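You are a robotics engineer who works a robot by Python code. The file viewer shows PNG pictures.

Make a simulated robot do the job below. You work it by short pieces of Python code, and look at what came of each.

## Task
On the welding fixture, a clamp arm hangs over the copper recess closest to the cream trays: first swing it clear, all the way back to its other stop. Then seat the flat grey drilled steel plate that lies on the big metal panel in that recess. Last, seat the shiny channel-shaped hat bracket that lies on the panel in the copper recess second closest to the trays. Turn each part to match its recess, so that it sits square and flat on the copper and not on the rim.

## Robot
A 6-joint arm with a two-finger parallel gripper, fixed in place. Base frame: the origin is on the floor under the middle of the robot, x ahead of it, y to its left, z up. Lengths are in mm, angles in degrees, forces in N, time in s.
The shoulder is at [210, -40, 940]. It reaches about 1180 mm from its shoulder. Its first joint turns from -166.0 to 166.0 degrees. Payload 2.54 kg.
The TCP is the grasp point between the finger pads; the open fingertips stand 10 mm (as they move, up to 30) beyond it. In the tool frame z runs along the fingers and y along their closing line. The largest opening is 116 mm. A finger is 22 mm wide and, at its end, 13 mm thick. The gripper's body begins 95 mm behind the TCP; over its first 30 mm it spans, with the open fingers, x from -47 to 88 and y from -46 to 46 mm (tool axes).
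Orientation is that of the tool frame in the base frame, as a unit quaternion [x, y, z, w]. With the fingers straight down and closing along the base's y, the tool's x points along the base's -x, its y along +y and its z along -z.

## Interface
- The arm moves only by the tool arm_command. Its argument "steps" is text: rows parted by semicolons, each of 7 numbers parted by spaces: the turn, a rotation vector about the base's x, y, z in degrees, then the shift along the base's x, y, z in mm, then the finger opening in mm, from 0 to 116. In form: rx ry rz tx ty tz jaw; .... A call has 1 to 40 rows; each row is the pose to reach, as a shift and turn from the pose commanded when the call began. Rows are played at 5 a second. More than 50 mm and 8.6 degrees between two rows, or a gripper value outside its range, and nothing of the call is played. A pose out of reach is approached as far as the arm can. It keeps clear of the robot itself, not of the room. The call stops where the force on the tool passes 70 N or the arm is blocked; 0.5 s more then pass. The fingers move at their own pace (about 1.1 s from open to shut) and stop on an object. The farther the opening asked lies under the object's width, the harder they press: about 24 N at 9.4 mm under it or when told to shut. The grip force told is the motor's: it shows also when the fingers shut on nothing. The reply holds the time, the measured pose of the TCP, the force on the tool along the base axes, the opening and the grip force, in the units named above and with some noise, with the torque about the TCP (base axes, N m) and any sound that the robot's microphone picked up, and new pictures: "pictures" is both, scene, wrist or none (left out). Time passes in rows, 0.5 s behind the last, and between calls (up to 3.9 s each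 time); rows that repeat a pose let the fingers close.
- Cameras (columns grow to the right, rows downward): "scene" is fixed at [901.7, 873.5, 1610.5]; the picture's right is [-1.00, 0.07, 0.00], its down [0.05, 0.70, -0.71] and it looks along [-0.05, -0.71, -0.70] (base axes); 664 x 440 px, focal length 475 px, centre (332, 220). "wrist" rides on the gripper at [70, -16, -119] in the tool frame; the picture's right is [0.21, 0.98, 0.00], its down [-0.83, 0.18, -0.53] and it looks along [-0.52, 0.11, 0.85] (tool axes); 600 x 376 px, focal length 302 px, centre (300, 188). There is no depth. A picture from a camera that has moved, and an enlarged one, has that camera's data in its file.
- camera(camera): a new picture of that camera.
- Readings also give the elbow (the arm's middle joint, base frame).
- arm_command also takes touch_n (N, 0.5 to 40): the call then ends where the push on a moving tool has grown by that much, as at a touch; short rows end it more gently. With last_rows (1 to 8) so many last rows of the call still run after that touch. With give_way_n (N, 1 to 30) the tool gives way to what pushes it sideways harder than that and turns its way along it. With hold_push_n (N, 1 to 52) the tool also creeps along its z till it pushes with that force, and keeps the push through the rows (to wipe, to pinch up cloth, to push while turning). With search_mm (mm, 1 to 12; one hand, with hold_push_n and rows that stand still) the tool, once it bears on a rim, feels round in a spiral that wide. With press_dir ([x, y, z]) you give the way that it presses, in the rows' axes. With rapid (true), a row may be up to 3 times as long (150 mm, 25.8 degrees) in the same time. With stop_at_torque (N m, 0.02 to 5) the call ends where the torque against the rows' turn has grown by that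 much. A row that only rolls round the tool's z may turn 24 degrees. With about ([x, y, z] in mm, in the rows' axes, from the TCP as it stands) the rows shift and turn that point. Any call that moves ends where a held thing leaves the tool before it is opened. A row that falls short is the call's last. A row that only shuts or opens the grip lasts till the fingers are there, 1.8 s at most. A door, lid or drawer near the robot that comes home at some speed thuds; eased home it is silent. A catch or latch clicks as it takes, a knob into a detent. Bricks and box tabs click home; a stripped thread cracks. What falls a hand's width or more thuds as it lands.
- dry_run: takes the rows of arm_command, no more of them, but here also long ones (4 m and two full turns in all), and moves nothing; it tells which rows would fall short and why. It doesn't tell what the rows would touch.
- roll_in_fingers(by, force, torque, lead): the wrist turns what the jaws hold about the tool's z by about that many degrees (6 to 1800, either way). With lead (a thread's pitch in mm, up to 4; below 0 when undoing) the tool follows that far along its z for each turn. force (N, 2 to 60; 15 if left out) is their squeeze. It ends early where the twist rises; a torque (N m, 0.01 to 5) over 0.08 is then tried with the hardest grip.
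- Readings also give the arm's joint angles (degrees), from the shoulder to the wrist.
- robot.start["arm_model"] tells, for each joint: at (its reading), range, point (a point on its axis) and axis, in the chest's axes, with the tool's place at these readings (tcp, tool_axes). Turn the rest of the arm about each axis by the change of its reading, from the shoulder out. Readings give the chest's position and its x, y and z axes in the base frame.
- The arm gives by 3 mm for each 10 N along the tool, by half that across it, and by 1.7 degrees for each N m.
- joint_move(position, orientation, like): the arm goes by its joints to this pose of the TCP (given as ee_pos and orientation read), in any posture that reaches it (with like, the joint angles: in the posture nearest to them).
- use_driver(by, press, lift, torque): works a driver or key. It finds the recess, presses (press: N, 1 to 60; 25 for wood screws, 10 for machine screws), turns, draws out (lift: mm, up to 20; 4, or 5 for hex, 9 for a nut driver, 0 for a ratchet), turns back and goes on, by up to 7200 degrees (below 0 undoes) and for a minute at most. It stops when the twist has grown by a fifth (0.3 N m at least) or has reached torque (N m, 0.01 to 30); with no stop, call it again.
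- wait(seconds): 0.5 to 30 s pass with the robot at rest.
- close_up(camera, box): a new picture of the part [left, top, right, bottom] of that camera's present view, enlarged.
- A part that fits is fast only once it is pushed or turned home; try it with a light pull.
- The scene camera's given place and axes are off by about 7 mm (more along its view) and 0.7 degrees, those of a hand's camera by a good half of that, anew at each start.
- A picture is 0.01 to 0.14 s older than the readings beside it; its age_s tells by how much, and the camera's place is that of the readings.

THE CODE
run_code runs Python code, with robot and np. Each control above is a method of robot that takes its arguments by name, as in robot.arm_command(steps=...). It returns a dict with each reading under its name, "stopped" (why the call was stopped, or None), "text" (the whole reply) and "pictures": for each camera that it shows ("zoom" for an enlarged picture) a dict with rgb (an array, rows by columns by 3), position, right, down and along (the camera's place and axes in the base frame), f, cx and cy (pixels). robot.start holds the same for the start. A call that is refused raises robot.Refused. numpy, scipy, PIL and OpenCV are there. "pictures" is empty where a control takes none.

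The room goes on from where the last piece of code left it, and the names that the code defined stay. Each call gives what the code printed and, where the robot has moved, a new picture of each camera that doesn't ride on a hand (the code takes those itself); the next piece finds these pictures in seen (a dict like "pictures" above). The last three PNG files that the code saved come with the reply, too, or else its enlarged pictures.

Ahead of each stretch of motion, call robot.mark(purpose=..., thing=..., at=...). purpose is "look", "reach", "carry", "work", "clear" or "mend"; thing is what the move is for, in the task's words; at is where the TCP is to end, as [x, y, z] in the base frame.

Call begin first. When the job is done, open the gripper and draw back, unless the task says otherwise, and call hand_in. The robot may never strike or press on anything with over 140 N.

Request:
begin()

```text
The code runs in /workdir/runs/start0.
clock: 0.0
ee_pos: [517.3, -59.9, 1183.5]
orientation: [-0.001, 1.0, 0.0, 0.0]
contact_force: [-0.5, -0.8, -0.3]
moment: [-0.01, 0.0, -0.02]
grip_width: 116.1
gripper_force: 0.0
joint angles: [3.5, -23.7, 0.0, 78.0, 0.0, 90.0, -3.5]
elbow: [29.5, -26.3, 1348.1]
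chest position: [210.2, 0.4, 939.9]
chest axes: [[1.0, -0.0002, -0.0005], [0.0002, 1.0, 0.0003], [0.0005, -0.0003, 1.0]]
at 0 s; pictures: scene
```

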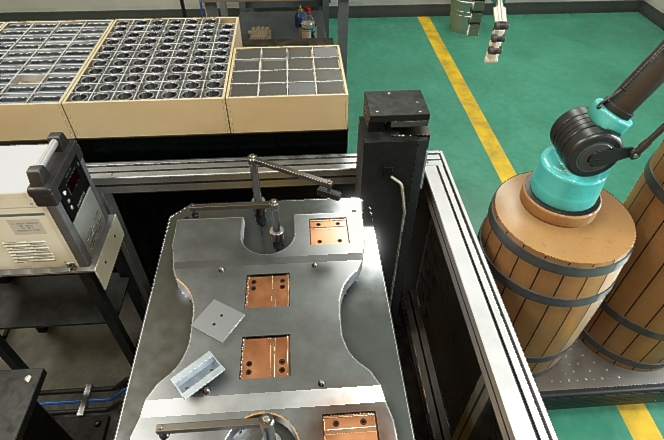

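```python
print(robot.start['text'])
print(robot.start.keys())
print(robot.start['arm_model'])
from PIL import Image
def save(p,name,s=1):
    im=Image.fromarray(p['rgb'])
    if s!=1: im=im.resize((int(im.width*s),int(im.height*s)),Image.LANCZOS)
    im.save(name)
r=robot.close_up(camera='scene',box=[160,140,380,290]); z1=r['pictures']['zoom']; print({k:v for k,v in z1.items() if k!='rgb'}, z1['rgb'].shape)
save(z1,'z1.png')
r=robot.close_up(camera='scene',box=[140,260,380,420]); z2=r['pictures']['zoom']
save(z2,'z2.png')
r=robot.camera(camera='wrist'); w0=r['pictures']['wrist']; save(w0,'w0.png',1.5)
print({k:v for k,v in w0.items() if k!='rgb'})
```

```text
clock: 0.0
ee_pos: [517.3, -59.9, 1183.5]
orientation: [-0.001, 1.0, 0.0, 0.0]
contact_force: [-0.5, -0.8, -0.3]
moment: [-0.01, 0.0, -0.02]
grip_width: 116.1
gripper_force: 0.0
joint angles: [3.5, -23.7, 0.0, 78.0, 0.0, 90.0, -3.5]
elbow: [29.5, -26.3, 1348.1]
chest position: [210.2, 0.4, 939.9]
chest axes: [[1.0, -0.0002, -0.0005], [0.0002, 1.0, 0.0003], [0.0005, -0.0003, 1.0]]
dict_keys(['stopped', 'text', 'clock', 'ee_pos', 'orientation', 'contact_force', 'moment', 'grip_width', 'gripper_force', 'joint angles', 'elbow', 'chest position', 'chest axes', 'pictures', 'arm_model'])
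{'at': [3.54, -23.74, 0.0, 77.98, 0.01, 89.99, -3.52], 'range': [[-164.0, 164.0], [-52.0, 84.0], [0.0, 0.0], [28.0, 167.0], [-164.0, 164.0], [-115.0, 115.0], [-172.0, 172.0]], 'point': [[-0.4, -39.8, -159.2], [-0.5, -39.8, 0.8], [-54.2, -36.4, 123.0], [-179.6, -28.6, 408.2], [205.8, -52.4, 490.7], [305.6, -58.6, 490.7], [305.7, -58.6, 425.7]], 'axis': [[0.0005, -0.0003, -1.0], [0.0, 0.0, 0.0], [0.0, 0.0, 0.0], [0.0, 0.0, 0.0], [0.9981, -0.0617, 0.0005], [0.0617, 0.9981, -0.0001], [0.0008, -0.0001, -1.0]], 'slides': [False, False, False, False, False, False, False], 'tcp': [305.8, -58.6, 245.7], 'tool_axes': [[-1.0, 0.0002, -0.0008], [0.0002, 1.0, -0.0001], [0.0008, -0.0001, -1.0]]}
{'position': array([ 901.7,  873.5, 1610.5]), 'right': array([-0.9973,  0.0732,  0.    ]), 'down': array([ 0.0513,  0.6986, -0.7136]), 'along': array([-0.0522, -0.7117, -0.7005]), 'f': 1394.4, 'cx': 513.9, 'cy': 234.7, 'age_s': 0.042} (440, 664, 3)
{'position': array([ 446.4,  -75.3, 1302.5]), 'right': array([-2.149e-01,  9.767e-01,  8.000e-04]), 'down': array([0.8256, 0.1812, 0.5343]), 'along': array([ 0.5218,  0.1155, -0.8452]), 'f': 301.6, 'cx': 300.0, 'cy': 188.0, 'age_s': 0.02}
at 0 s; pictures: z1.png, z2.png, w0.png
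```

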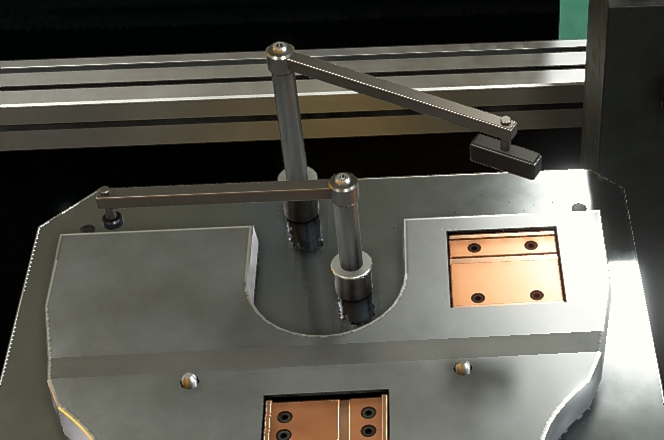

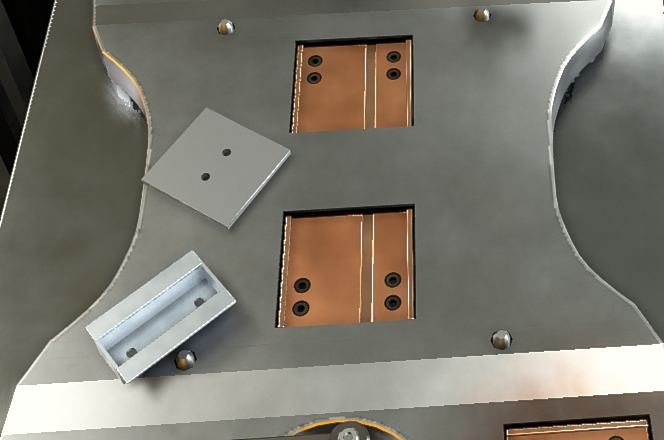

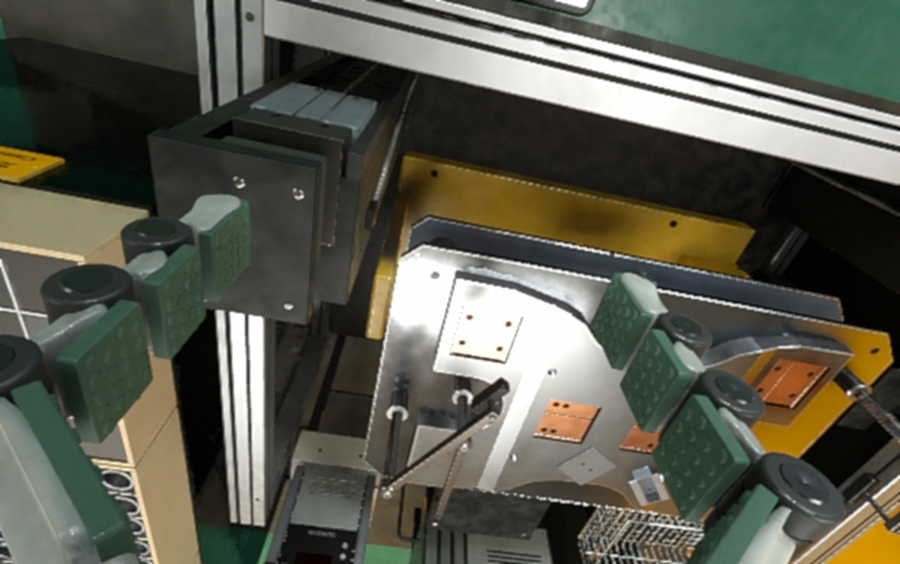

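```python
def cu(cam,box,name,s=1):
    r=robot.close_up(camera=cam,box=box); p=r['pictures']['zoom']; save(p,name,s); return p
za=cu('wrist',[230,160,430,360],'za.png',1.5); print({k:v for k,v in za.items() if k!='rgb'}, za['rgb'].shape)
zb=cu('scene',[235,145,355,225],'zb.png',1.5)
zc=cu('scene',[285,195,375,255],'zc.png',1.5)
```

```text
{'position': array([ 446.4,  -75.3, 1302.5]), 'right': array([-2.149e-01,  9.767e-01,  8.000e-04]), 'down': array([0.8256, 0.1812, 0.5343]), 'along': array([ 0.5218,  0.1155, -0.8452]), 'f': 567.1, 'cx': 243.6, 'cy': 52.6, 'age_s': 0.02} (376, 600, 3)
at 0 s; pictures: za.png, zb.png, zc.png
```

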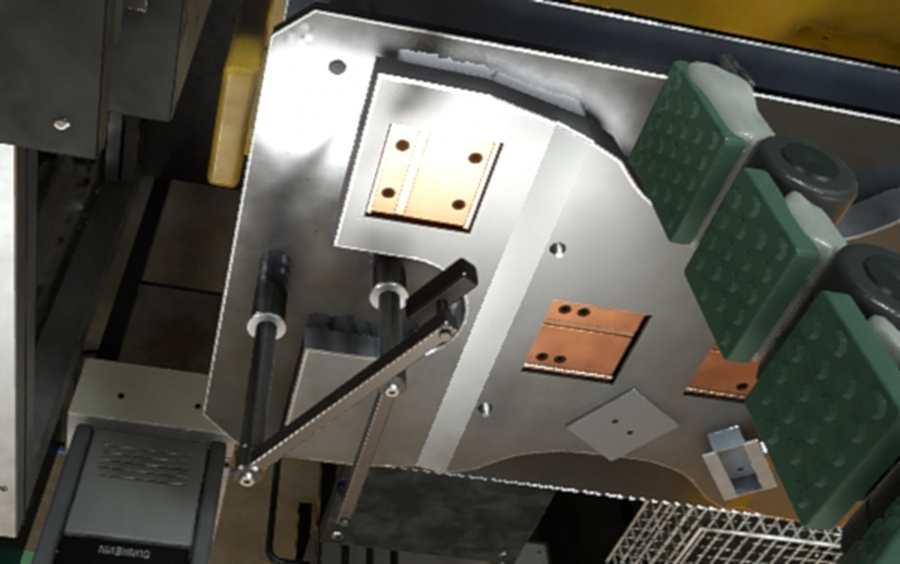

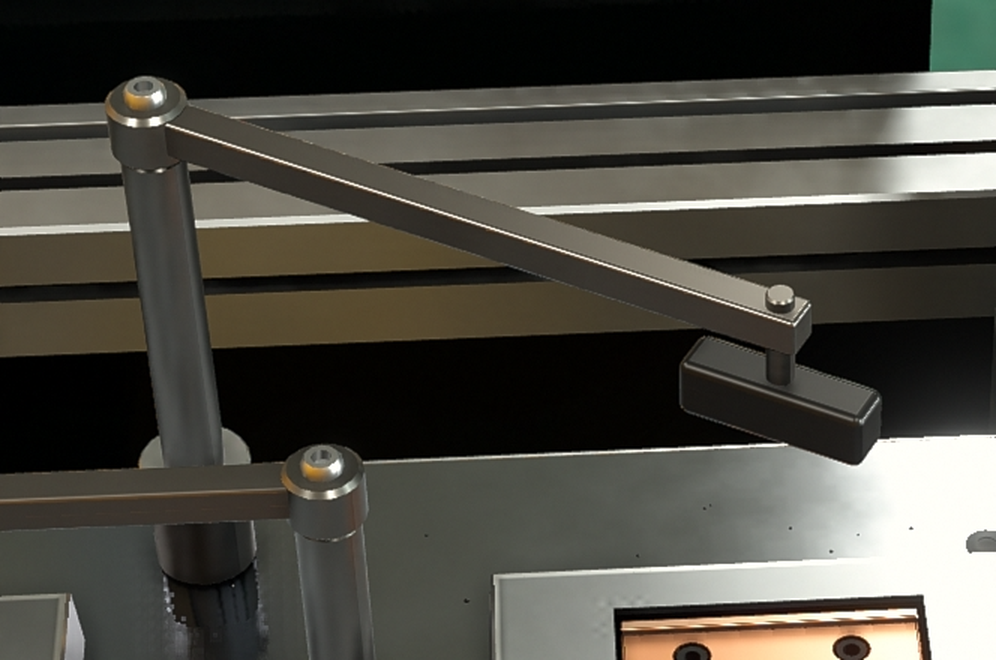

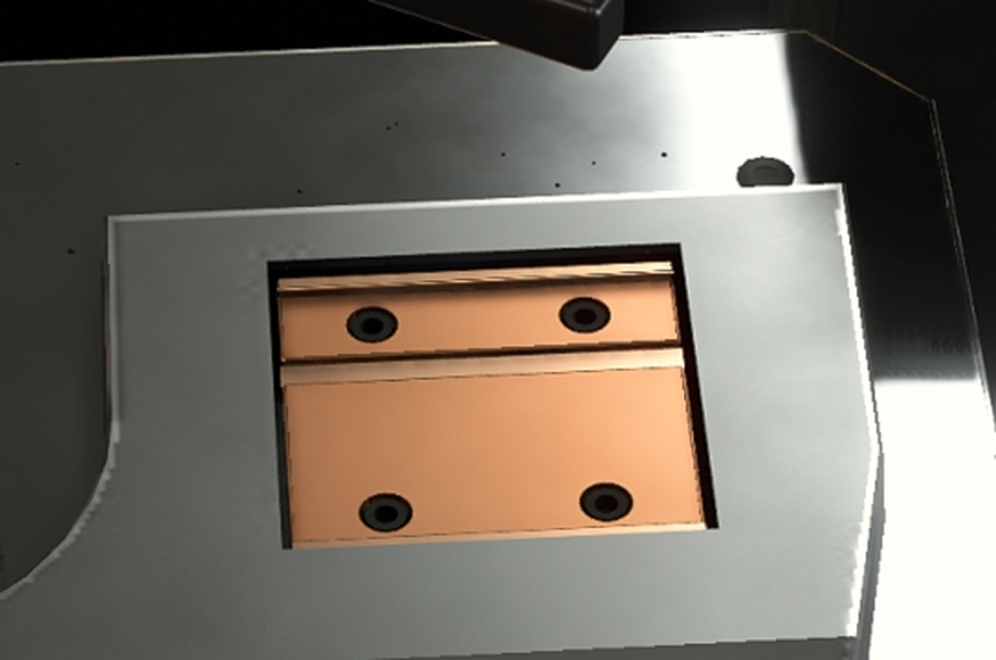

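```python
def ray(p,u,v,s=1):
    u=(u+0.5)/s-0.5 if s!=1 else u; v=(v+0.5)/s-0.5 if s!=1 else v
    d=np.array(p['along'])+np.array(p['right'])*(u-p['cx'])/p['f']+np.array(p['down'])*(v-p['cy'])/p['f']
    return np.array(p['position'],float),d/np.linalg.norm(d)
def tri(*rs):
    A=np.zeros((3,3));b=np.zeros(3)
    for o,d in rs:
        M=np.eye(3)-np.outer(d,d);A+=M;b+=M@o
    x=np.linalg.solve(A,b)
    e=[np.linalg.norm((np.eye(3)-np.outer(d,d))@(x-o)) for o,d in rs]
    return np.round(x,1),np.round(e,1)
def onz(r,z):
    o,d=r; return o+d*(z-o[2])/d[2]
def proj(p,X,s=1):
    q=np.array(X,float)-p['position']; z=q@p['along']
    u=p['cx']+p['f']*(q@p['right'])/z; v=p['cy']+p['f']*(q@p['down'])/z
    return np.array([(u+.5)*s-.5,(v+.5)*s-.5])
np.set_printoptions(suppress=True,precision=2,linewidth=150)
P={
'pivot':(ray(zb,144,86,1.5),ray(za,246,480,1.5)),
'tipbolt':(ray(zb,780,294,1.5),ray(za,446,336,1.5)),
'pivot2':(ray(zb,322,455,1.5),ray(za,394,390,1.5)),
'A s1 (+x,-y)':(ray(zc,372,324,1.5),ray(za,388,192,1.5)),
'A s2 (-x,-y)':(ray(zc,584,314,1.5),ray(za,402,145,1.5)),
'A s3 (+x,+y)':(ray(zc,386,511,1.5),ray(za,458,204,1.5)),
'A s4 (-x,+y)':(ray(zc,605,502,1.5),ray(za,475,158,1.5)),
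'pin1':(ray(z2,482,15),ray(za,558,249,1.5)),
'pin2':(ray(z2,225,27),ray(za,486,409,1.5)),
'B s1':(ray(z2,315,61),ray(za,542,357,1.5)),
'B s2':(ray(z2,314,78),ray(za,560,359,1.5)),
'B s3':(ray(z2,393,57),ray(za,565,309,1.5)),
'B s4':(ray(z2,393,74),ray(za,584,312,1.5)),
'plate h1':(ray(z2,226.5,152.5),ray(za,614,421,1.5)),
'plate h2':(ray(z2,205.5,177),ray(za,630,432,1.5)),
'arm2tip':(ray(z1,104,190),ray(za,337,535,1.5)),
}
for k,v in P.items(): print(k,*tri(*v))
zd=cu('scene',[182,290,262,350],'zd.png',1.5)
ze=cu('scene',[160,345,240,405],'ze.png',1.5)
zf=cu('scene',[230,265,310,318],'zf.png',1.5)
```

```text
pivot [1022.2  -36.6  939.6] [0.2 0.2]
tipbolt [848.4  65.  936.7] [0.4 0.4]
pivot2 [974.5  62.4 883.6] [1.4 1.4]
A s1 (+x,-y) [873.7  37.3 774.1] [0.3 0.3]
A s2 (-x,-y) [825.7  37.3 773.9] [0.2 0.2]
A s3 (+x,+y) [873.7  95.5 774.4] [0.4 0.4]
A s4 (-x,+y) [825.8  95.9 774. ] [0.3 0.3]
pin1 [889.8 183.  790.2] [0.6 0.6]
pin2 [1096.7  183.3  792.7] [1.3 1.3]
B s1 [1024.5  216.   784.3] [0.7 0.7]
B s2 [1024.3  233.   784.1] [1.1 1.1]
B s3 [962.4 216.  783.2] [1.1 1.1]
B s4 [962.3 233.3 783.5] [1.2 1.2]
plate h1 [1084.2  305.7  795.2] [0.9 0.9]
plate h2 [1097.   326.5  795.5] [1.4 1.4]
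arm2tip [1161.1   59.7  886.4] [4.9 4.9]
at 0 s; pictures: zd.png, ze.png, zf.png
```

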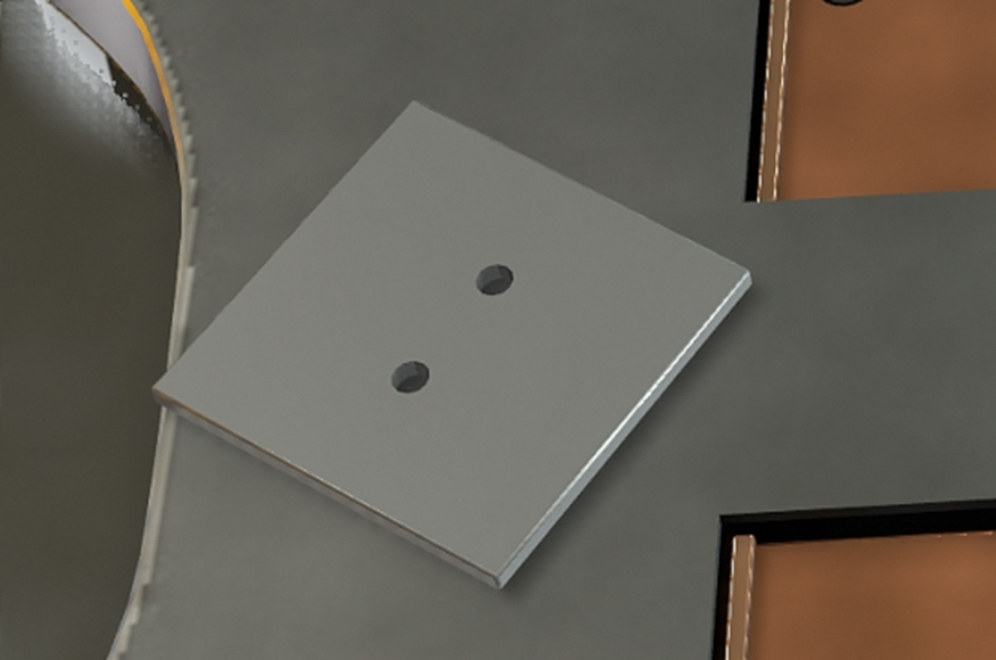

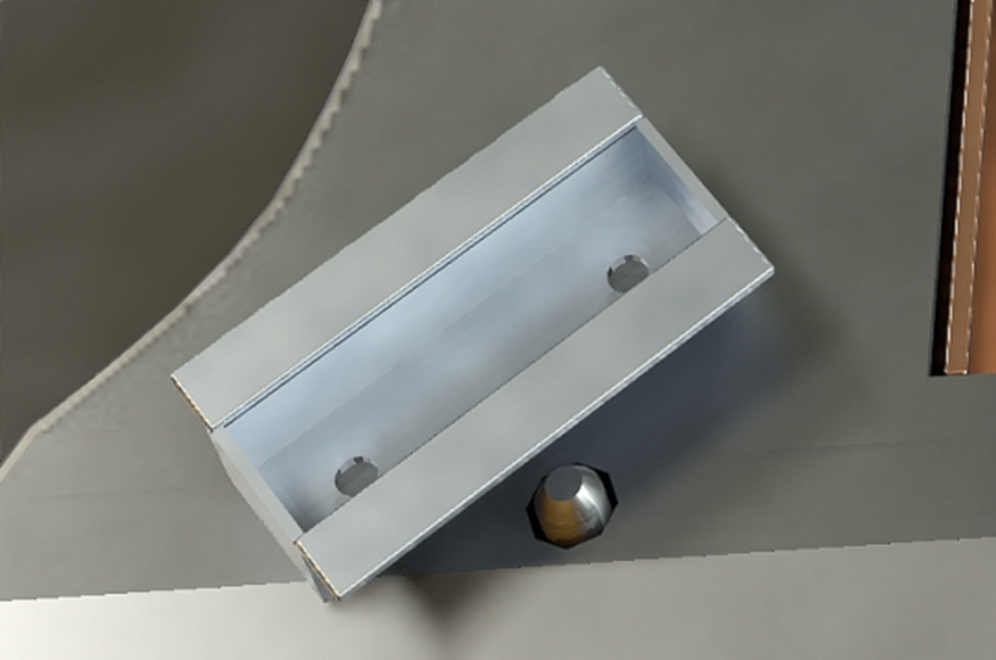

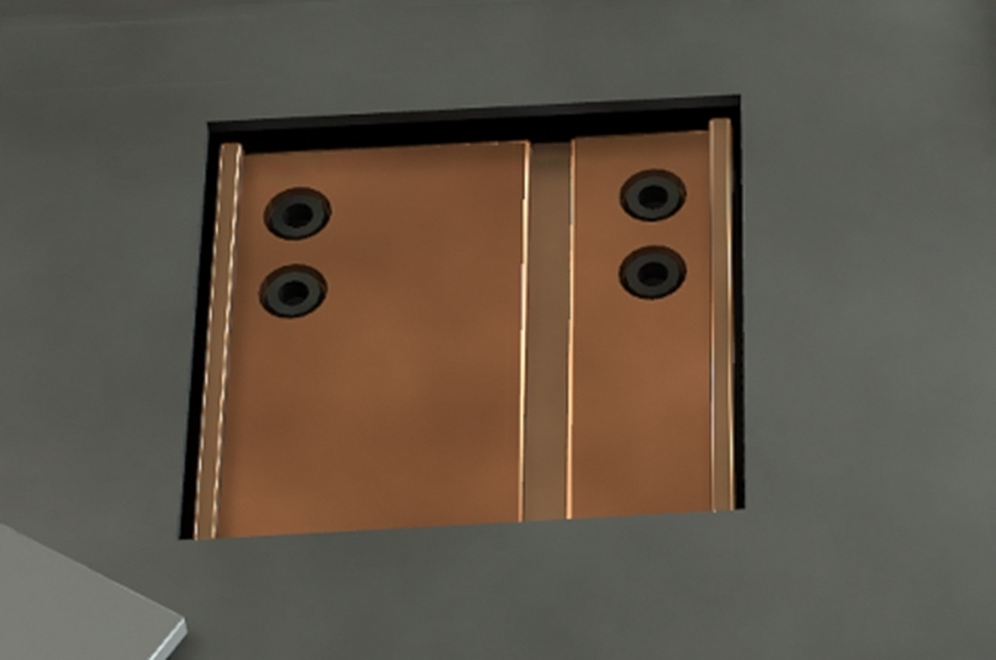

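```python
def poly(p,pts,z,s=1.5,name=''):
    X=np.array([onz(ray(p,u,v,s),z) for u,v in pts])
    print(name,'centre',X.mean(0)); 
    for i in range(len(X)):
        d=X[(i+1)%len(X)]-X[i]; print('  ',X[i],'len %.1f ang %.1f'%(np.linalg.norm(d),np.degrees(np.arctan2(d[1],d[0]))))
    return X
poly(zd,[(414,100),(750,271),(500,577),(153,391)],795.3,name='plate')
poly(zc,[(267,261),(681,242),(719,528),(282,549)],781,name='A')
poly(zf,[(207,122),(741,95),(745,508),(179,540)],790.5,name='B')
poly(zf,[(242,145),(710,121),(713,511),(215,538)],787,name='B inner')
poly(ze,[(601,66),(773,270),(340,598),(171,376)],815,name='hat')
zg=cu('wrist',[400,295,460,345],'zg.png',1.5)
zh=cu('wrist',[360,285,420,335],'zh.png',1.5)
zi=cu('scene',[130,360,400,440],'zi.png',1.5)
```

```text
plate centre [1091.13  315.37  795.3 ]
   [1103.9   262.86  795.3 ] len 79.1 ang 146.6
   [1037.92  306.43  795.3 ] len 73.3 ang 56.7
   [1078.21  367.67  795.3 ] len 79.1 ang -33.1
   [1144.51  324.53  795.3 ] len 73.8 ang -123.4
A centre [849.86  66.73 781.  ]
   [896.92  21.94 781.  ] len 94.4 ang 179.6
   [802.57  22.65 781.  ] len 88.9 ang 89.8
   [802.82 111.55 781.  ] len 94.3 ang -0.5
   [897.13 110.79 781.  ] len 88.9 ang -90.1
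B centre [993.72 243.32 790.5 ]
   [1040.89  198.48  790.5 ] len 94.3 ang 179.5
   [946.56 199.25 790.5 ] len 88.7 ang 89.9
   [946.74 288.   790.5 ] len 93.9 ang -0.3
   [1040.68  287.54  790.5 ] len 89.1 ang -89.9
B inner centre [993.73 243.5  787.  ]
   [1035.02  201.29  787.  ] len 82.7 ang 179.6
   [952.31 201.91 787.  ] len 83.8 ang 90.0
   [952.29 285.71 787.  ] len 83.0 ang -0.4
   [1035.3   285.07  787.  ] len 83.8 ang -90.2
hat centre [1111.5   441.95  815.  ]
   [1096.13  396.36  815.  ] len 51.3 ang 129.0
   [1063.79  436.23  815.  ] len 81.1 ang 39.1
   [1126.69  487.39  815.  ] len 51.3 ang -50.4
   [1159.4   447.82  815.  ] len 81.6 ang -140.9
at 0 s; pictures: zg.png, zh.png, zi.png
```

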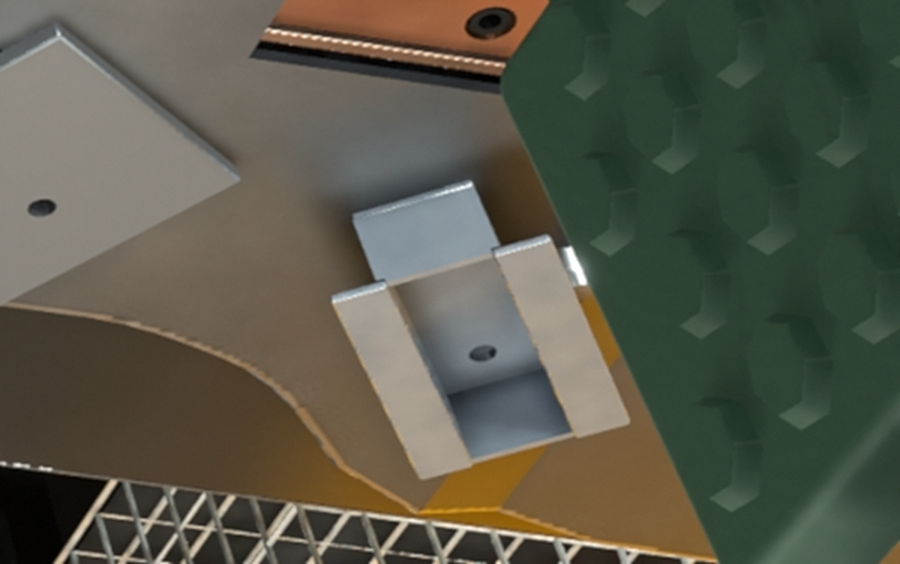

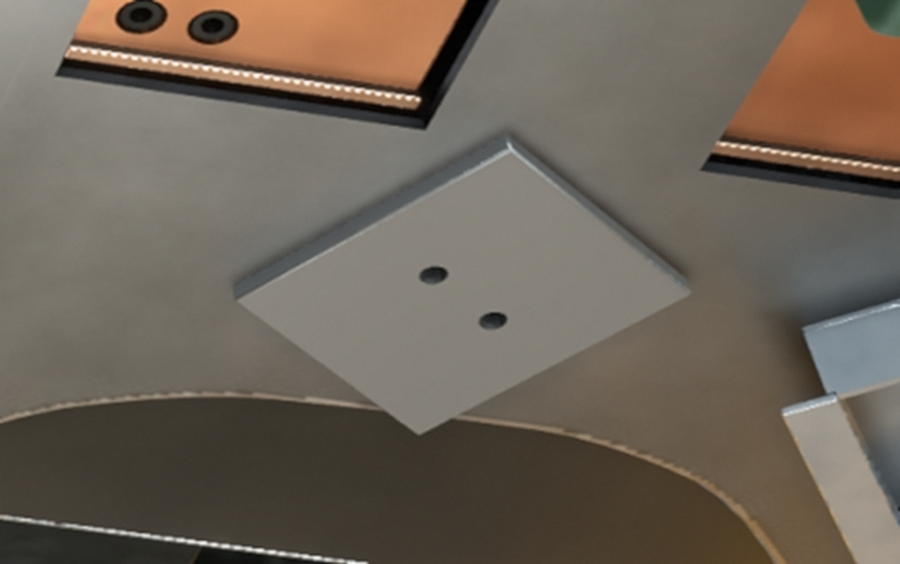

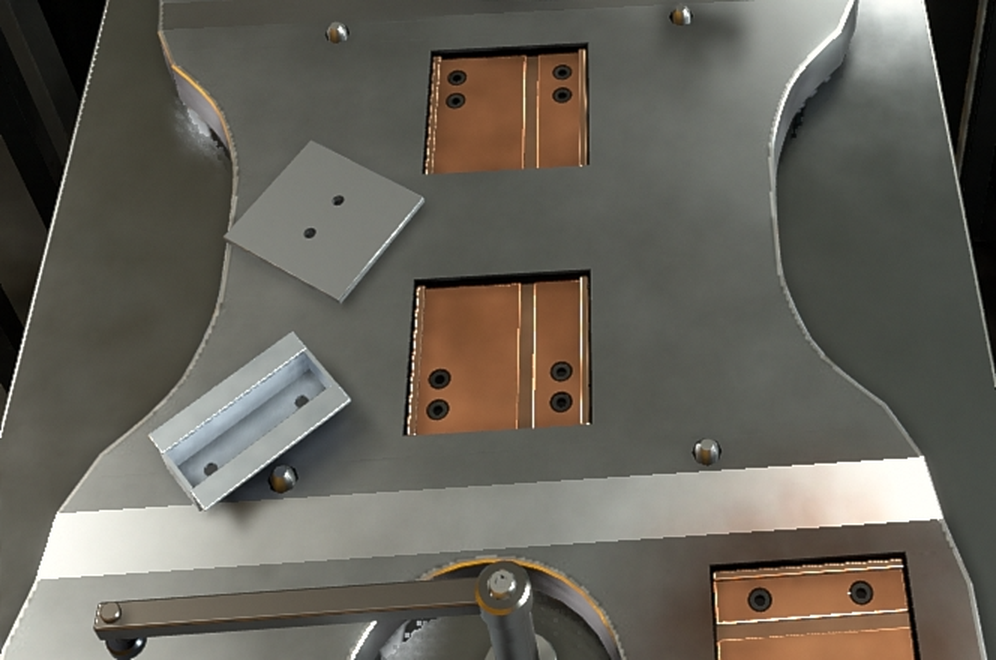

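```python
for n,(a,b) in {'h1':((601,66),(334,302)),'h2':((773,270),(551,241)),'h3':((340,598),(629,423)),'h4':((171,376),(421,478))}.items():
    print(n,*tri(ray(ze,*a,1.5),ray(zg,*b,1.5)))
for n,(a,b) in {'p1':((414,100),(238,300)),'p2':((750,271),(510,148)),'p3':((500,577),(690,293)),'p4':((153,391),(419,434)),'p2b':((751,283),(506,134)),'h1':((494.5,279),(433,275)),'h2':((410,377),(493,321))}.items():
    print(n,*tri(ray(zd,*a,1.5),ray(zh,*b,1.5)))
for n,(a,b) in {'B1':((207,122),(56,75)),'B2':((179,540),(425,129)),'s1':((297,214),(141,15)),'s2':((293,291),(213,26))}.items():
    print(n,*tri(ray(zf,*a,1.5),ray(zh,*b,1.5)))
zj=cu('wrist',[290,192,360,248],'zj.png',1.5)
zk=cu('wrist',[345,258,411,302],'zk.png',1.5)
zl=cu('wrist',[240,245,360,345],'zl.png',1.5)
```

```text
h1 [1095.8  395.5  811.8] [1.3 1.3]
h2 [1063.4  435.3  811.6] [1.3 1.3]
h3 [1126.3  486.9  811.7] [1.5 1.5]
h4 [1159.1  447.3  811.6] [1.6 1.6]
p1 [1102.7  264.5  796. ] [1.2 1.2]
p2 [1037.1  307.2  795.2] [1. 1.]
p3 [1077.3  368.7  795.7] [1. 1.]
p4 [1143.3  325.9  795.9] [1.2 1.2]
p2b [1037.3  307.3  791.3] [1.1 1.1]
h1 [1083.8  306.3  796.1] [1.2 1.2]
h2 [1097.   326.6  796.2] [1.2 1.2]
B1 [1040.1  199.8  791. ] [0.9 0.9]
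B2 [1039.8  288.7  791. ] [0.9 0.9]
s1 [1024.3  216.   784. ] [1. 1.]
s2 [1024.2  233.1  784.2] [1. 1.]
at 0 s; pictures: zj.png, zk.png, zl.png
```

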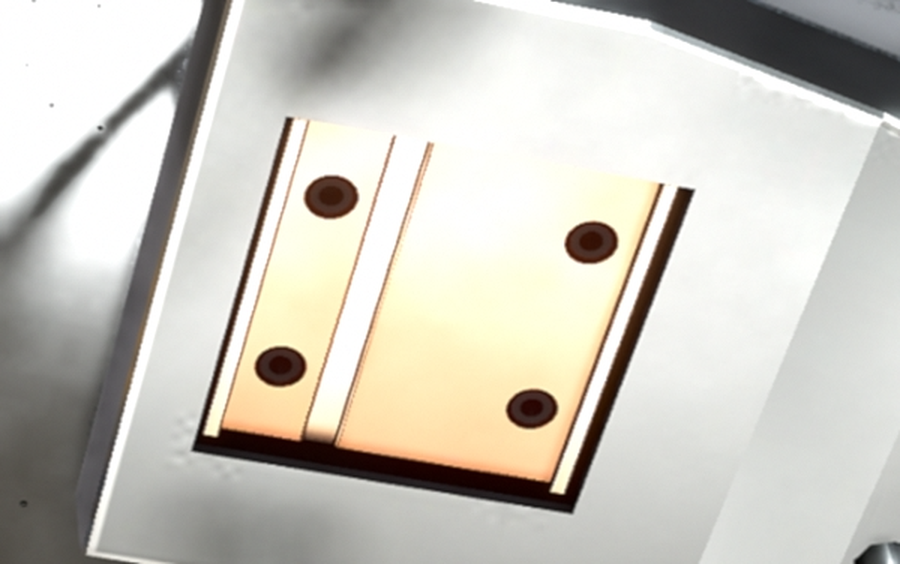

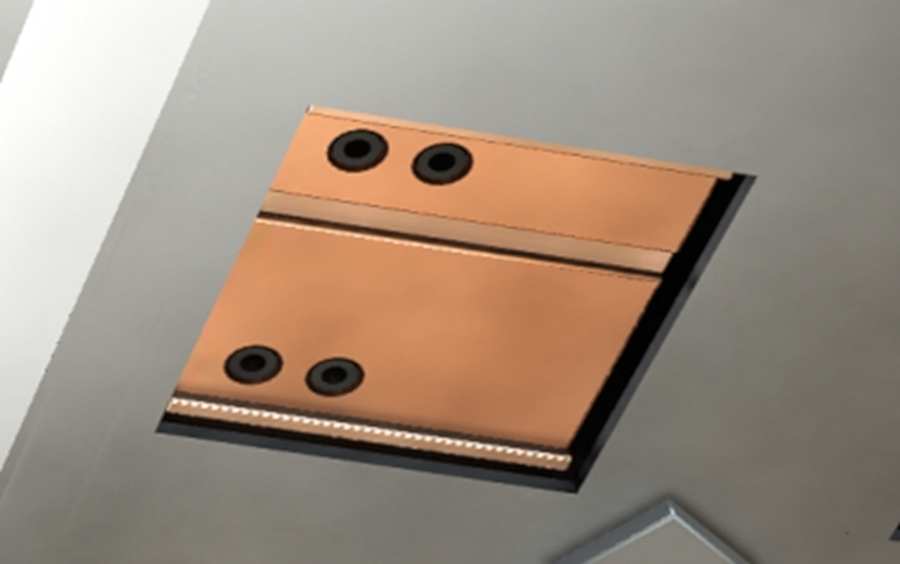

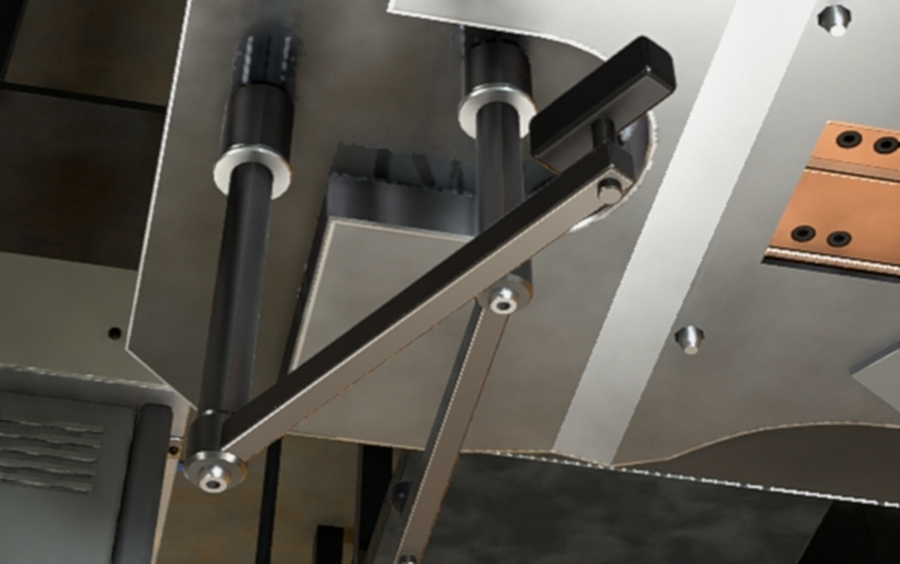

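```python
S0=robot.start['pictures']['scene']
print('col',*tri(ray(S0,364,92),ray(w0,170,295,1.5)))
print('col',*tri(ray(S0,421,90),ray(w0,150,135,1.5)))
print('col',*tri(ray(S0,430,113),ray(w0,325,157,1.5)))
print('col',*tri(ray(S0,370,116),ray(w0,309,324,1.5)))
print('pivot',*tri(ray(zb,144,85,1.5),ray(zl,213,485,1.5)))
print('tipbolt',*tri(ray(zb,780,293,1.5),ray(zl,610,194,1.5)))
print('pivot2',*tri(ray(zb,322,454,1.5),ray(zl,503,305,1.5)))
print('bar end top +y',*tri(ray(zb,796,323,1.5),ray(zl,634,183,1.5)))
print('bar end top -y',*tri(ray(zb,811,302,1.5),ray(zl,613,166,1.5)))
print('bar end bot +y',*tri(ray(zb,796,354,1.5),ray(zl,631,157,1.5)))
print('pad top +y',*tri(ray(zb,861,420,1.5),ray(zl,674,88,1.5)))
print('pad bot +y',*tri(ray(zb,859,465,1.5),ray(zl,670,52,1.5)))
for n,(a,b) in {'A1':((267,261),(192,450)),'A2':((681,242),(286,116)),'A3':((719,528),(695,189)),'A4':((282,549),(573,513)),'s1':((372,324),(280,366)),'s2':((584,314),(331,196)),'s3':((386,511),(532,408)),'s4':((605,502),(591,242))}.items():
    print(n,*tri(ray(zc,*a,1.5),ray(zj,*b,1.5)))
poly(zj,[(217,437),(305,120),(664,185),(551,492)],777.5,name='A lips inner')
poly(zj,[(204,435),(293,118),(678,187),(564,494)],777.5,name='A lips outer')
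print(onz(ray(zg,354,215,1.5),791),onz(ray(zg,470,181,1.5),791))
zm=cu('wrist',[480,200,600,376],'zm.png',1.5)
zn=cu('scene',[235,148,285,188],'zn.png',1.2)
zo=cu('scene',[235,190,305,255],'zo.png',1.2)
```

```text
col [ 730.1 -278.   955.8] [0.5 0.5]
col [ 577.3 -272.   960.9] [1.9 1.9]
col [ 573.5 -149.4  959.7] [5.9 5.9]
col [ 731.1 -149.3  961.9] [0.2 0.2]
pivot [1022.1  -35.5  941. ] [0. 0.]
tipbolt [848.6  64.8 937.1] [0.2 0.2]
pivot2 [975.2  61.6 884.3] [0.4 0.4]
bar end top +y [845.3  72.4 933.4] [0.4 0.4]
bar end top -y [840.3  64.  932.9] [0. 0.]
bar end bot +y [845.3  72.5 922.7] [0.5 0.5]
pad top +y [828.2  83.4 907.1] [0.1 0.1]
pad bot +y [828.5  83.8 890.8] [0.2 0.2]
A1 [896.7  22.6 781.3] [0.3 0.3]
A2 [802.5  22.3 780.7] [0. 0.]
A3 [802.5 111.8 780.9] [0.4 0.4]
A4 [896.7 111.8 781.6] [0.5 0.5]
s1 [873.9  37.8 774.7] [0.2 0.2]
s2 [825.7  37.8 774.3] [0.3 0.3]
s3 [873.7  96.2 775.1] [0.5 0.5]
s4 [825.8  96.2 774.3] [0.4 0.4]
A lips inner centre [849.75  67.06 777.5 ]
   [894.75  28.1  777.5 ] len 89.9 ang -179.3
   [804.81  27.08 777.5 ] len 79.2 ang 89.9
   [804.9 106.3 777.5] len 89.6 ang 0.3
   [894.51 106.75 777.5 ] len 78.6 ang -89.8
A lips outer centre [849.72  67.2  777.5 ]
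   [894.8   25.09 777.5 ] len 90.0 ang -179.6
   [804.85  24.48 777.5 ] len 84.9 ang 90.1
   [804.77 109.39 777.5 ] len 89.7 ang 0.3
   [894.46 109.84 777.5 ] len 84.8 ang -89.8
[1088.38  405.64  791.  ] [1070.23  427.26  791.  ]
at 0 s; pictures: zm.png, zn.png, zo.png
```

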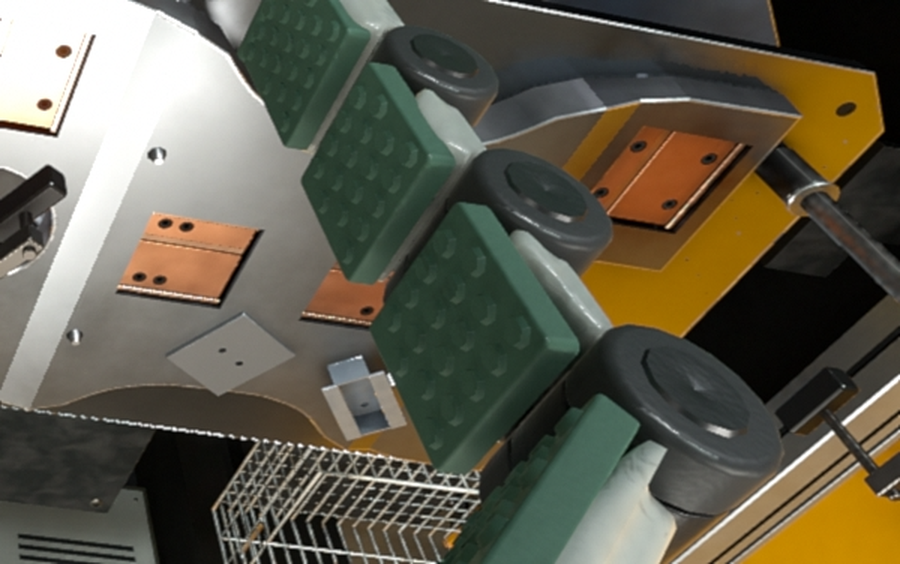

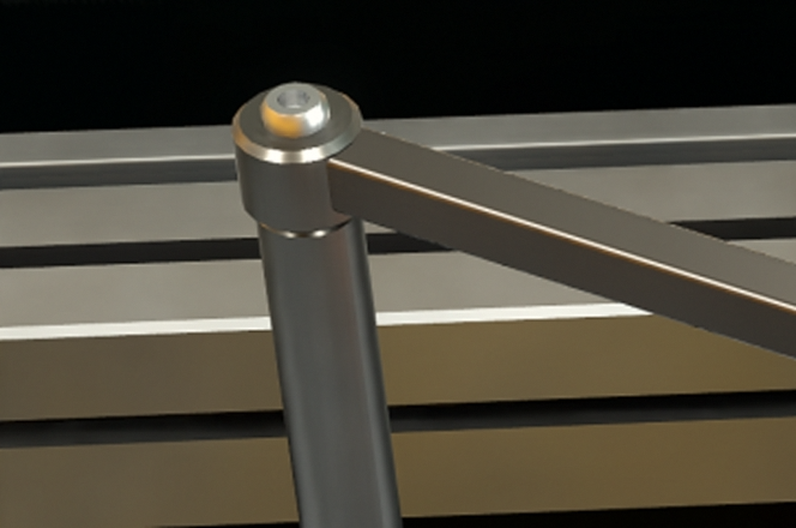

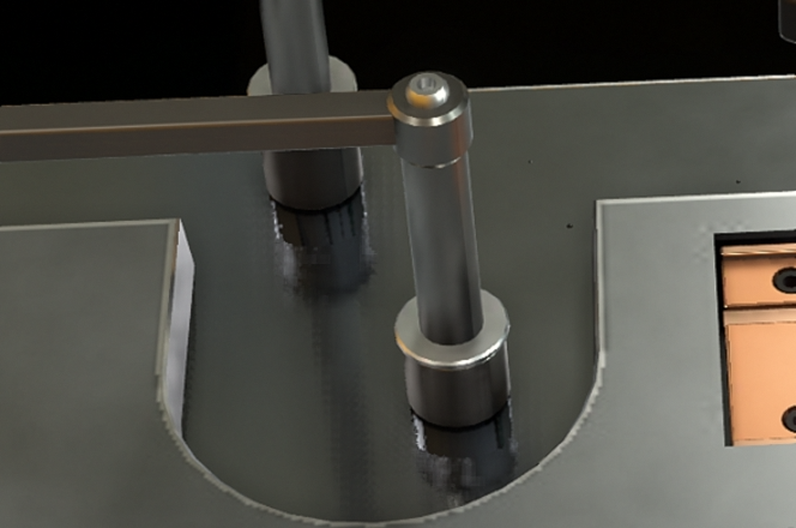

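```python
from scipy.spatial.transform import Rotation as Rot
from scipy.interpolate import CubicSpline, PchipInterpolator
R0=Rot.from_quat([0,1,0,0])
def Ryaw(a): return Rot.from_euler('z',a,degrees=True)*R0
cmd={'p':np.array([517.3,-59.9,1183.5]),'R':R0,'j':116.}
LOG=[]
def show(r):
    R=Rot.from_quat(r['orientation']); e=(R*R0.inv()).as_euler('ZYX',degrees=True)
    print('t',r['clock'],'pos',r['ee_pos'],'ypr',e,'F',r['contact_force'],'M',r['moment'],'w',r['grip_width'],'gf',r['gripper_force'],'q',r['joint angles'],'stop',r['stopped'])
def rows_of(poses):
    out=[]
    for p,R,j in poses:
        rv=(R*cmd['R'].inv()).as_rotvec(degrees=True); d=np.array(p)-cmd['p']
        out.append(' '.join('%.3f'%x for x in [*rv,*d,j]))
    return '; '.join(out)
def play(poses,**kw):
    r=robot.arm_command(steps=rows_of(poses),**kw); LOG.append(r)
    if r['stopped'] is None:
        cmd.update(p=np.array(poses[-1][0],float),R=poses[-1][1],j=poses[-1][2])
    else:
        cmd.update(p=np.array(r['ee_pos'],float),R=Rot.from_quat(r['orientation']),j=poses[-1][2]); print(r['text'])
    show(r); return r
def bez(ctrl,t):
    c=[np.array(x,float) for x in ctrl]
    while len(c)>1: c=[a*(1-t)+b*t for a,b in zip(c[:-1],c[1:])]
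    return c[0]
def path(ctrl,R1=None,j1=None,n=None,vmax=40,wmax=7,rspan=(0,1),jspan=(0,.7)):
    ctrl=[cmd['p']]+list(ctrl); R1=cmd['R'] if R1 is None else R1; j1=cmd['j'] if j1 is None else j1
    ts=np.linspace(0,1,400); pts=np.array([bez(ctrl,t) for t in ts]); s=np.r_[0,np.cumsum(np.linalg.norm(np.diff(pts,axis=0),axis=1))]
    rv=(R1*cmd['R'].inv()).as_rotvec(degrees=True); L=s[-1]
    if n is None: n=int(max(3,np.ceil(1.5*L/vmax),np.ceil(1.5*np.linalg.norm(rv)/wmax/(rspan[1]-rspan[0]))))
    sm=lambda x:(lambda x:x*x*(3-2*x))(min(1,max(0,x)))
    out=[]
    for i in range(1,n+1):
        u=i/n; p=bez(ctrl,np.interp(sm(u)*L,s,ts)) if L>1e-6 else ctrl[-1]
        a=sm((u-rspan[0])/(rspan[1]-rspan[0])); b=min(1,max(0,(u-jspan[0])/(jspan[1]-jspan[0])))
        out.append((np.array(p,float),Rot.from_rotvec(rv*a,degrees=True)*cmd['R'],cmd['j']+(j1-cmd['j'])*b))
    return out
piv=np.array([1022.1,-35.8]); RG=148
g=piv+RG*np.array([np.cos(np.radians(150)),np.sin(np.radians(150))])
ps=path([[800,15,1183],[g[0],g[1],1120],[g[0],g[1],995]],Ryaw(-30),44)
print(len(ps)); print(robot.dry_run(steps=rows_of(ps))['text'])
robot.mark(purpose='reach',thing='clamp arm',at=[float(g[0]),float(g[1]),940])
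r=play(ps,pictures='wrist'); w1=r['pictures']['wrist']; r1=r; save(w1,'w1.png',1.5)
s1=cu('scene',[235,100,385,210],'s1.png',1.5)
```

```text
19
every row is in reach
t 4.9 pos [894.7, 37.5, 996.5] ypr [-30.13   0.11  -0.03] F [-0.4, -1.0, -0.5] M [0.01, 0.01, -0.01] w 43.1 gf 0.0 q [-6.5, 27.3, 0.0, 103.6, 0.0, 90.1, 36.6] stop None
at 5 s; pictures: scene, w1.png, s1.png
```

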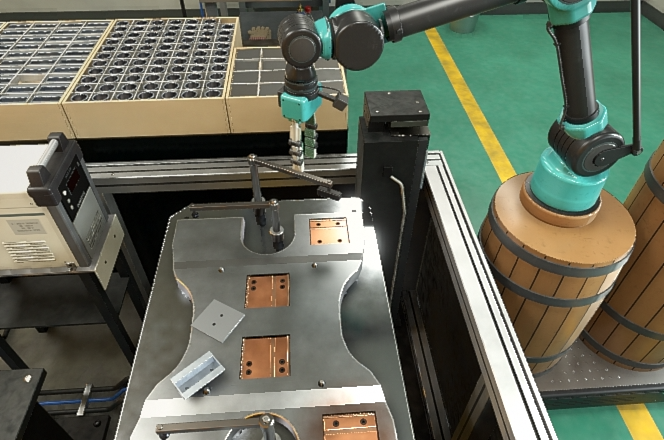

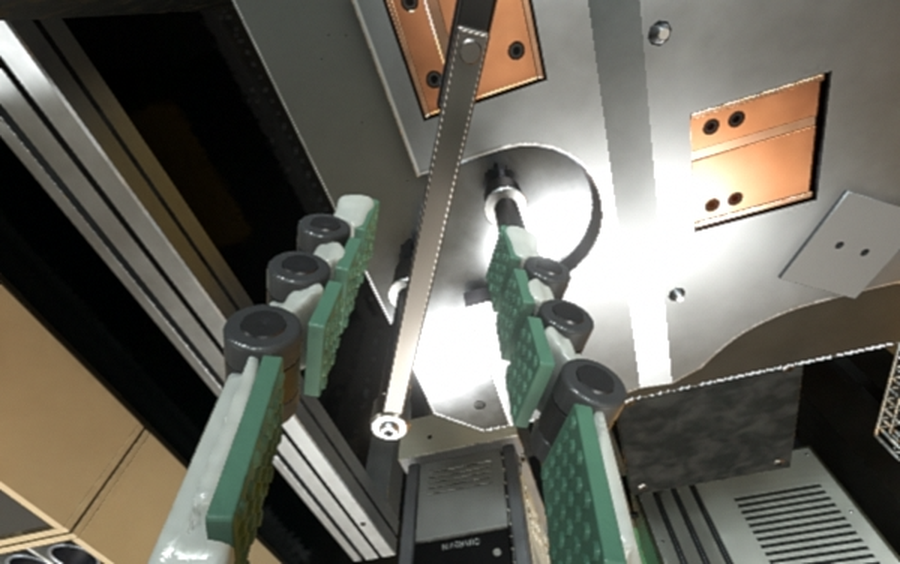

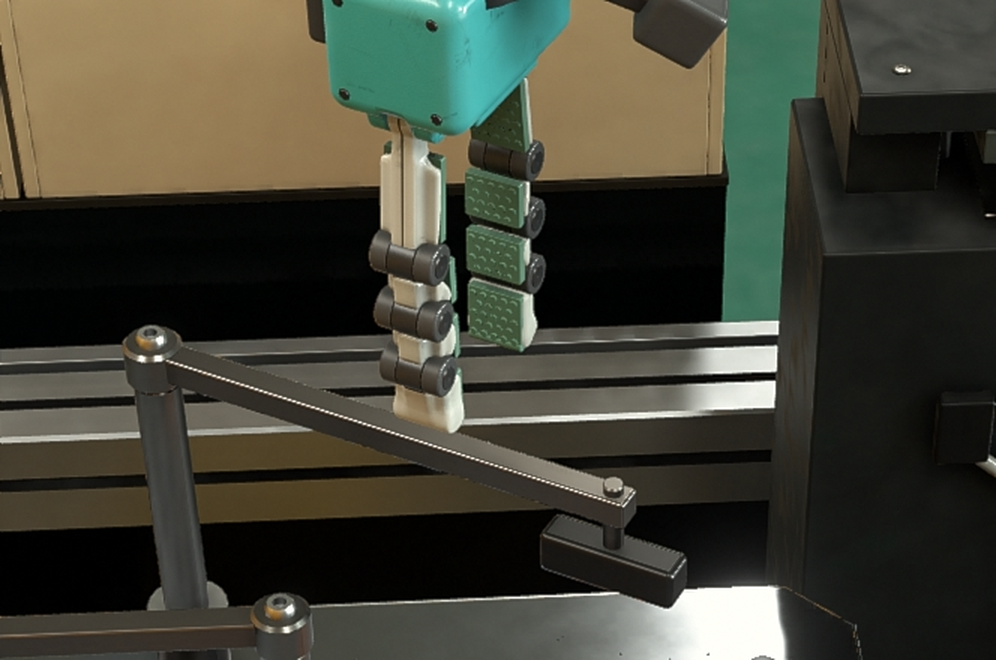

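```python
print(r1['text'])
w1a=cu('wrist',[200,100,380,212],'w1a.png',1.5)
w1b=cu('wrist',[245,0,385,88],'w1b.png',1.5)
w1c=cu('wrist',[420,0,600,215],'w1c.png',1.5)
for p in (w1,w1a,w1b,w1c): print({k:v for k,v in p.items() if k!='rgb'})
print('pivot',*tri(ray(zb,144,85,1.5),ray(zl,213,485,1.5),ray(w1,388,429,1.5)))
print('tipbolt',*tri(ray(zb,780,293,1.5),ray(zl,610,194,1.5),ray(w1,470,52,1.5)))
```

```text
clock: 4.9
ee_pos: [894.7, 37.5, 996.5]
orientation: [0.26, 0.966, 0.0, -0.001]
contact_force: [-0.4, -1.0, -0.5]
moment: [0.01, 0.01, -0.01]
grip_width: 43.1
gripper_force: 0.0
joint angles: [-6.5, 27.3, 0.0, 103.6, 0.0, 90.1, 36.6]
elbow: [411.8, -16.6, 1334.4]
joints allow a turn about the tool's z of: [130.0, -200.0]
chest position: [210.6, 0.7, 939.8]
chest axes: [[1.0, 0.0, -0.001], [0.0, 1.0, 0.0], [0.001, 0.0, 1.0]]
{'position': array([ 825.3,   59.2, 1113.6]), 'right': array([ 0.3 ,  0.95, -0.  ]), 'down': array([ 0.81, -0.26,  0.53]), 'along': array([ 0.51, -0.16, -0.85]), 'f': 301.6, 'cx': 300.0, 'cy': 188.0, 'age_s': 0.034}
{'position': array([ 825.3,   59.2, 1113.6]), 'right': array([ 0.3 ,  0.95, -0.  ]), 'down': array([ 0.81, -0.26,  0.53]), 'along': array([ 0.51, -0.16, -0.85]), 'f': 1005.5, 'cx': 333.3, 'cy': 294.7, 'age_s': 0.034}
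{'position': array([ 825.3,   59.2, 1113.6]), 'right': array([ 0.3 ,  0.95, -0.  ]), 'down': array([ 0.81, -0.26,  0.53]), 'along': array([ 0.51, -0.16, -0.85]), 'f': 1288.8, 'cx': 235.9, 'cy': 803.3, 'age_s': 0.034}
{'position': array([ 825.3,   59.2, 1113.6]), 'right': array([ 0.3 ,  0.95, -0.  ]), 'down': array([ 0.81, -0.26,  0.53]), 'along': array([ 0.51, -0.16, -0.85]), 'f': 527.5, 'cx': 75.3, 'cy': 328.8, 'age_s': 0.034}
pivot [1020.1  -37.9  939.1] [2.4 3.6 5.2]
tipbolt [845.9  62.7 937.2] [2.9 2.2 4.1]
at 5 s; pictures: w1a.png, w1b.png, w1c.png
```

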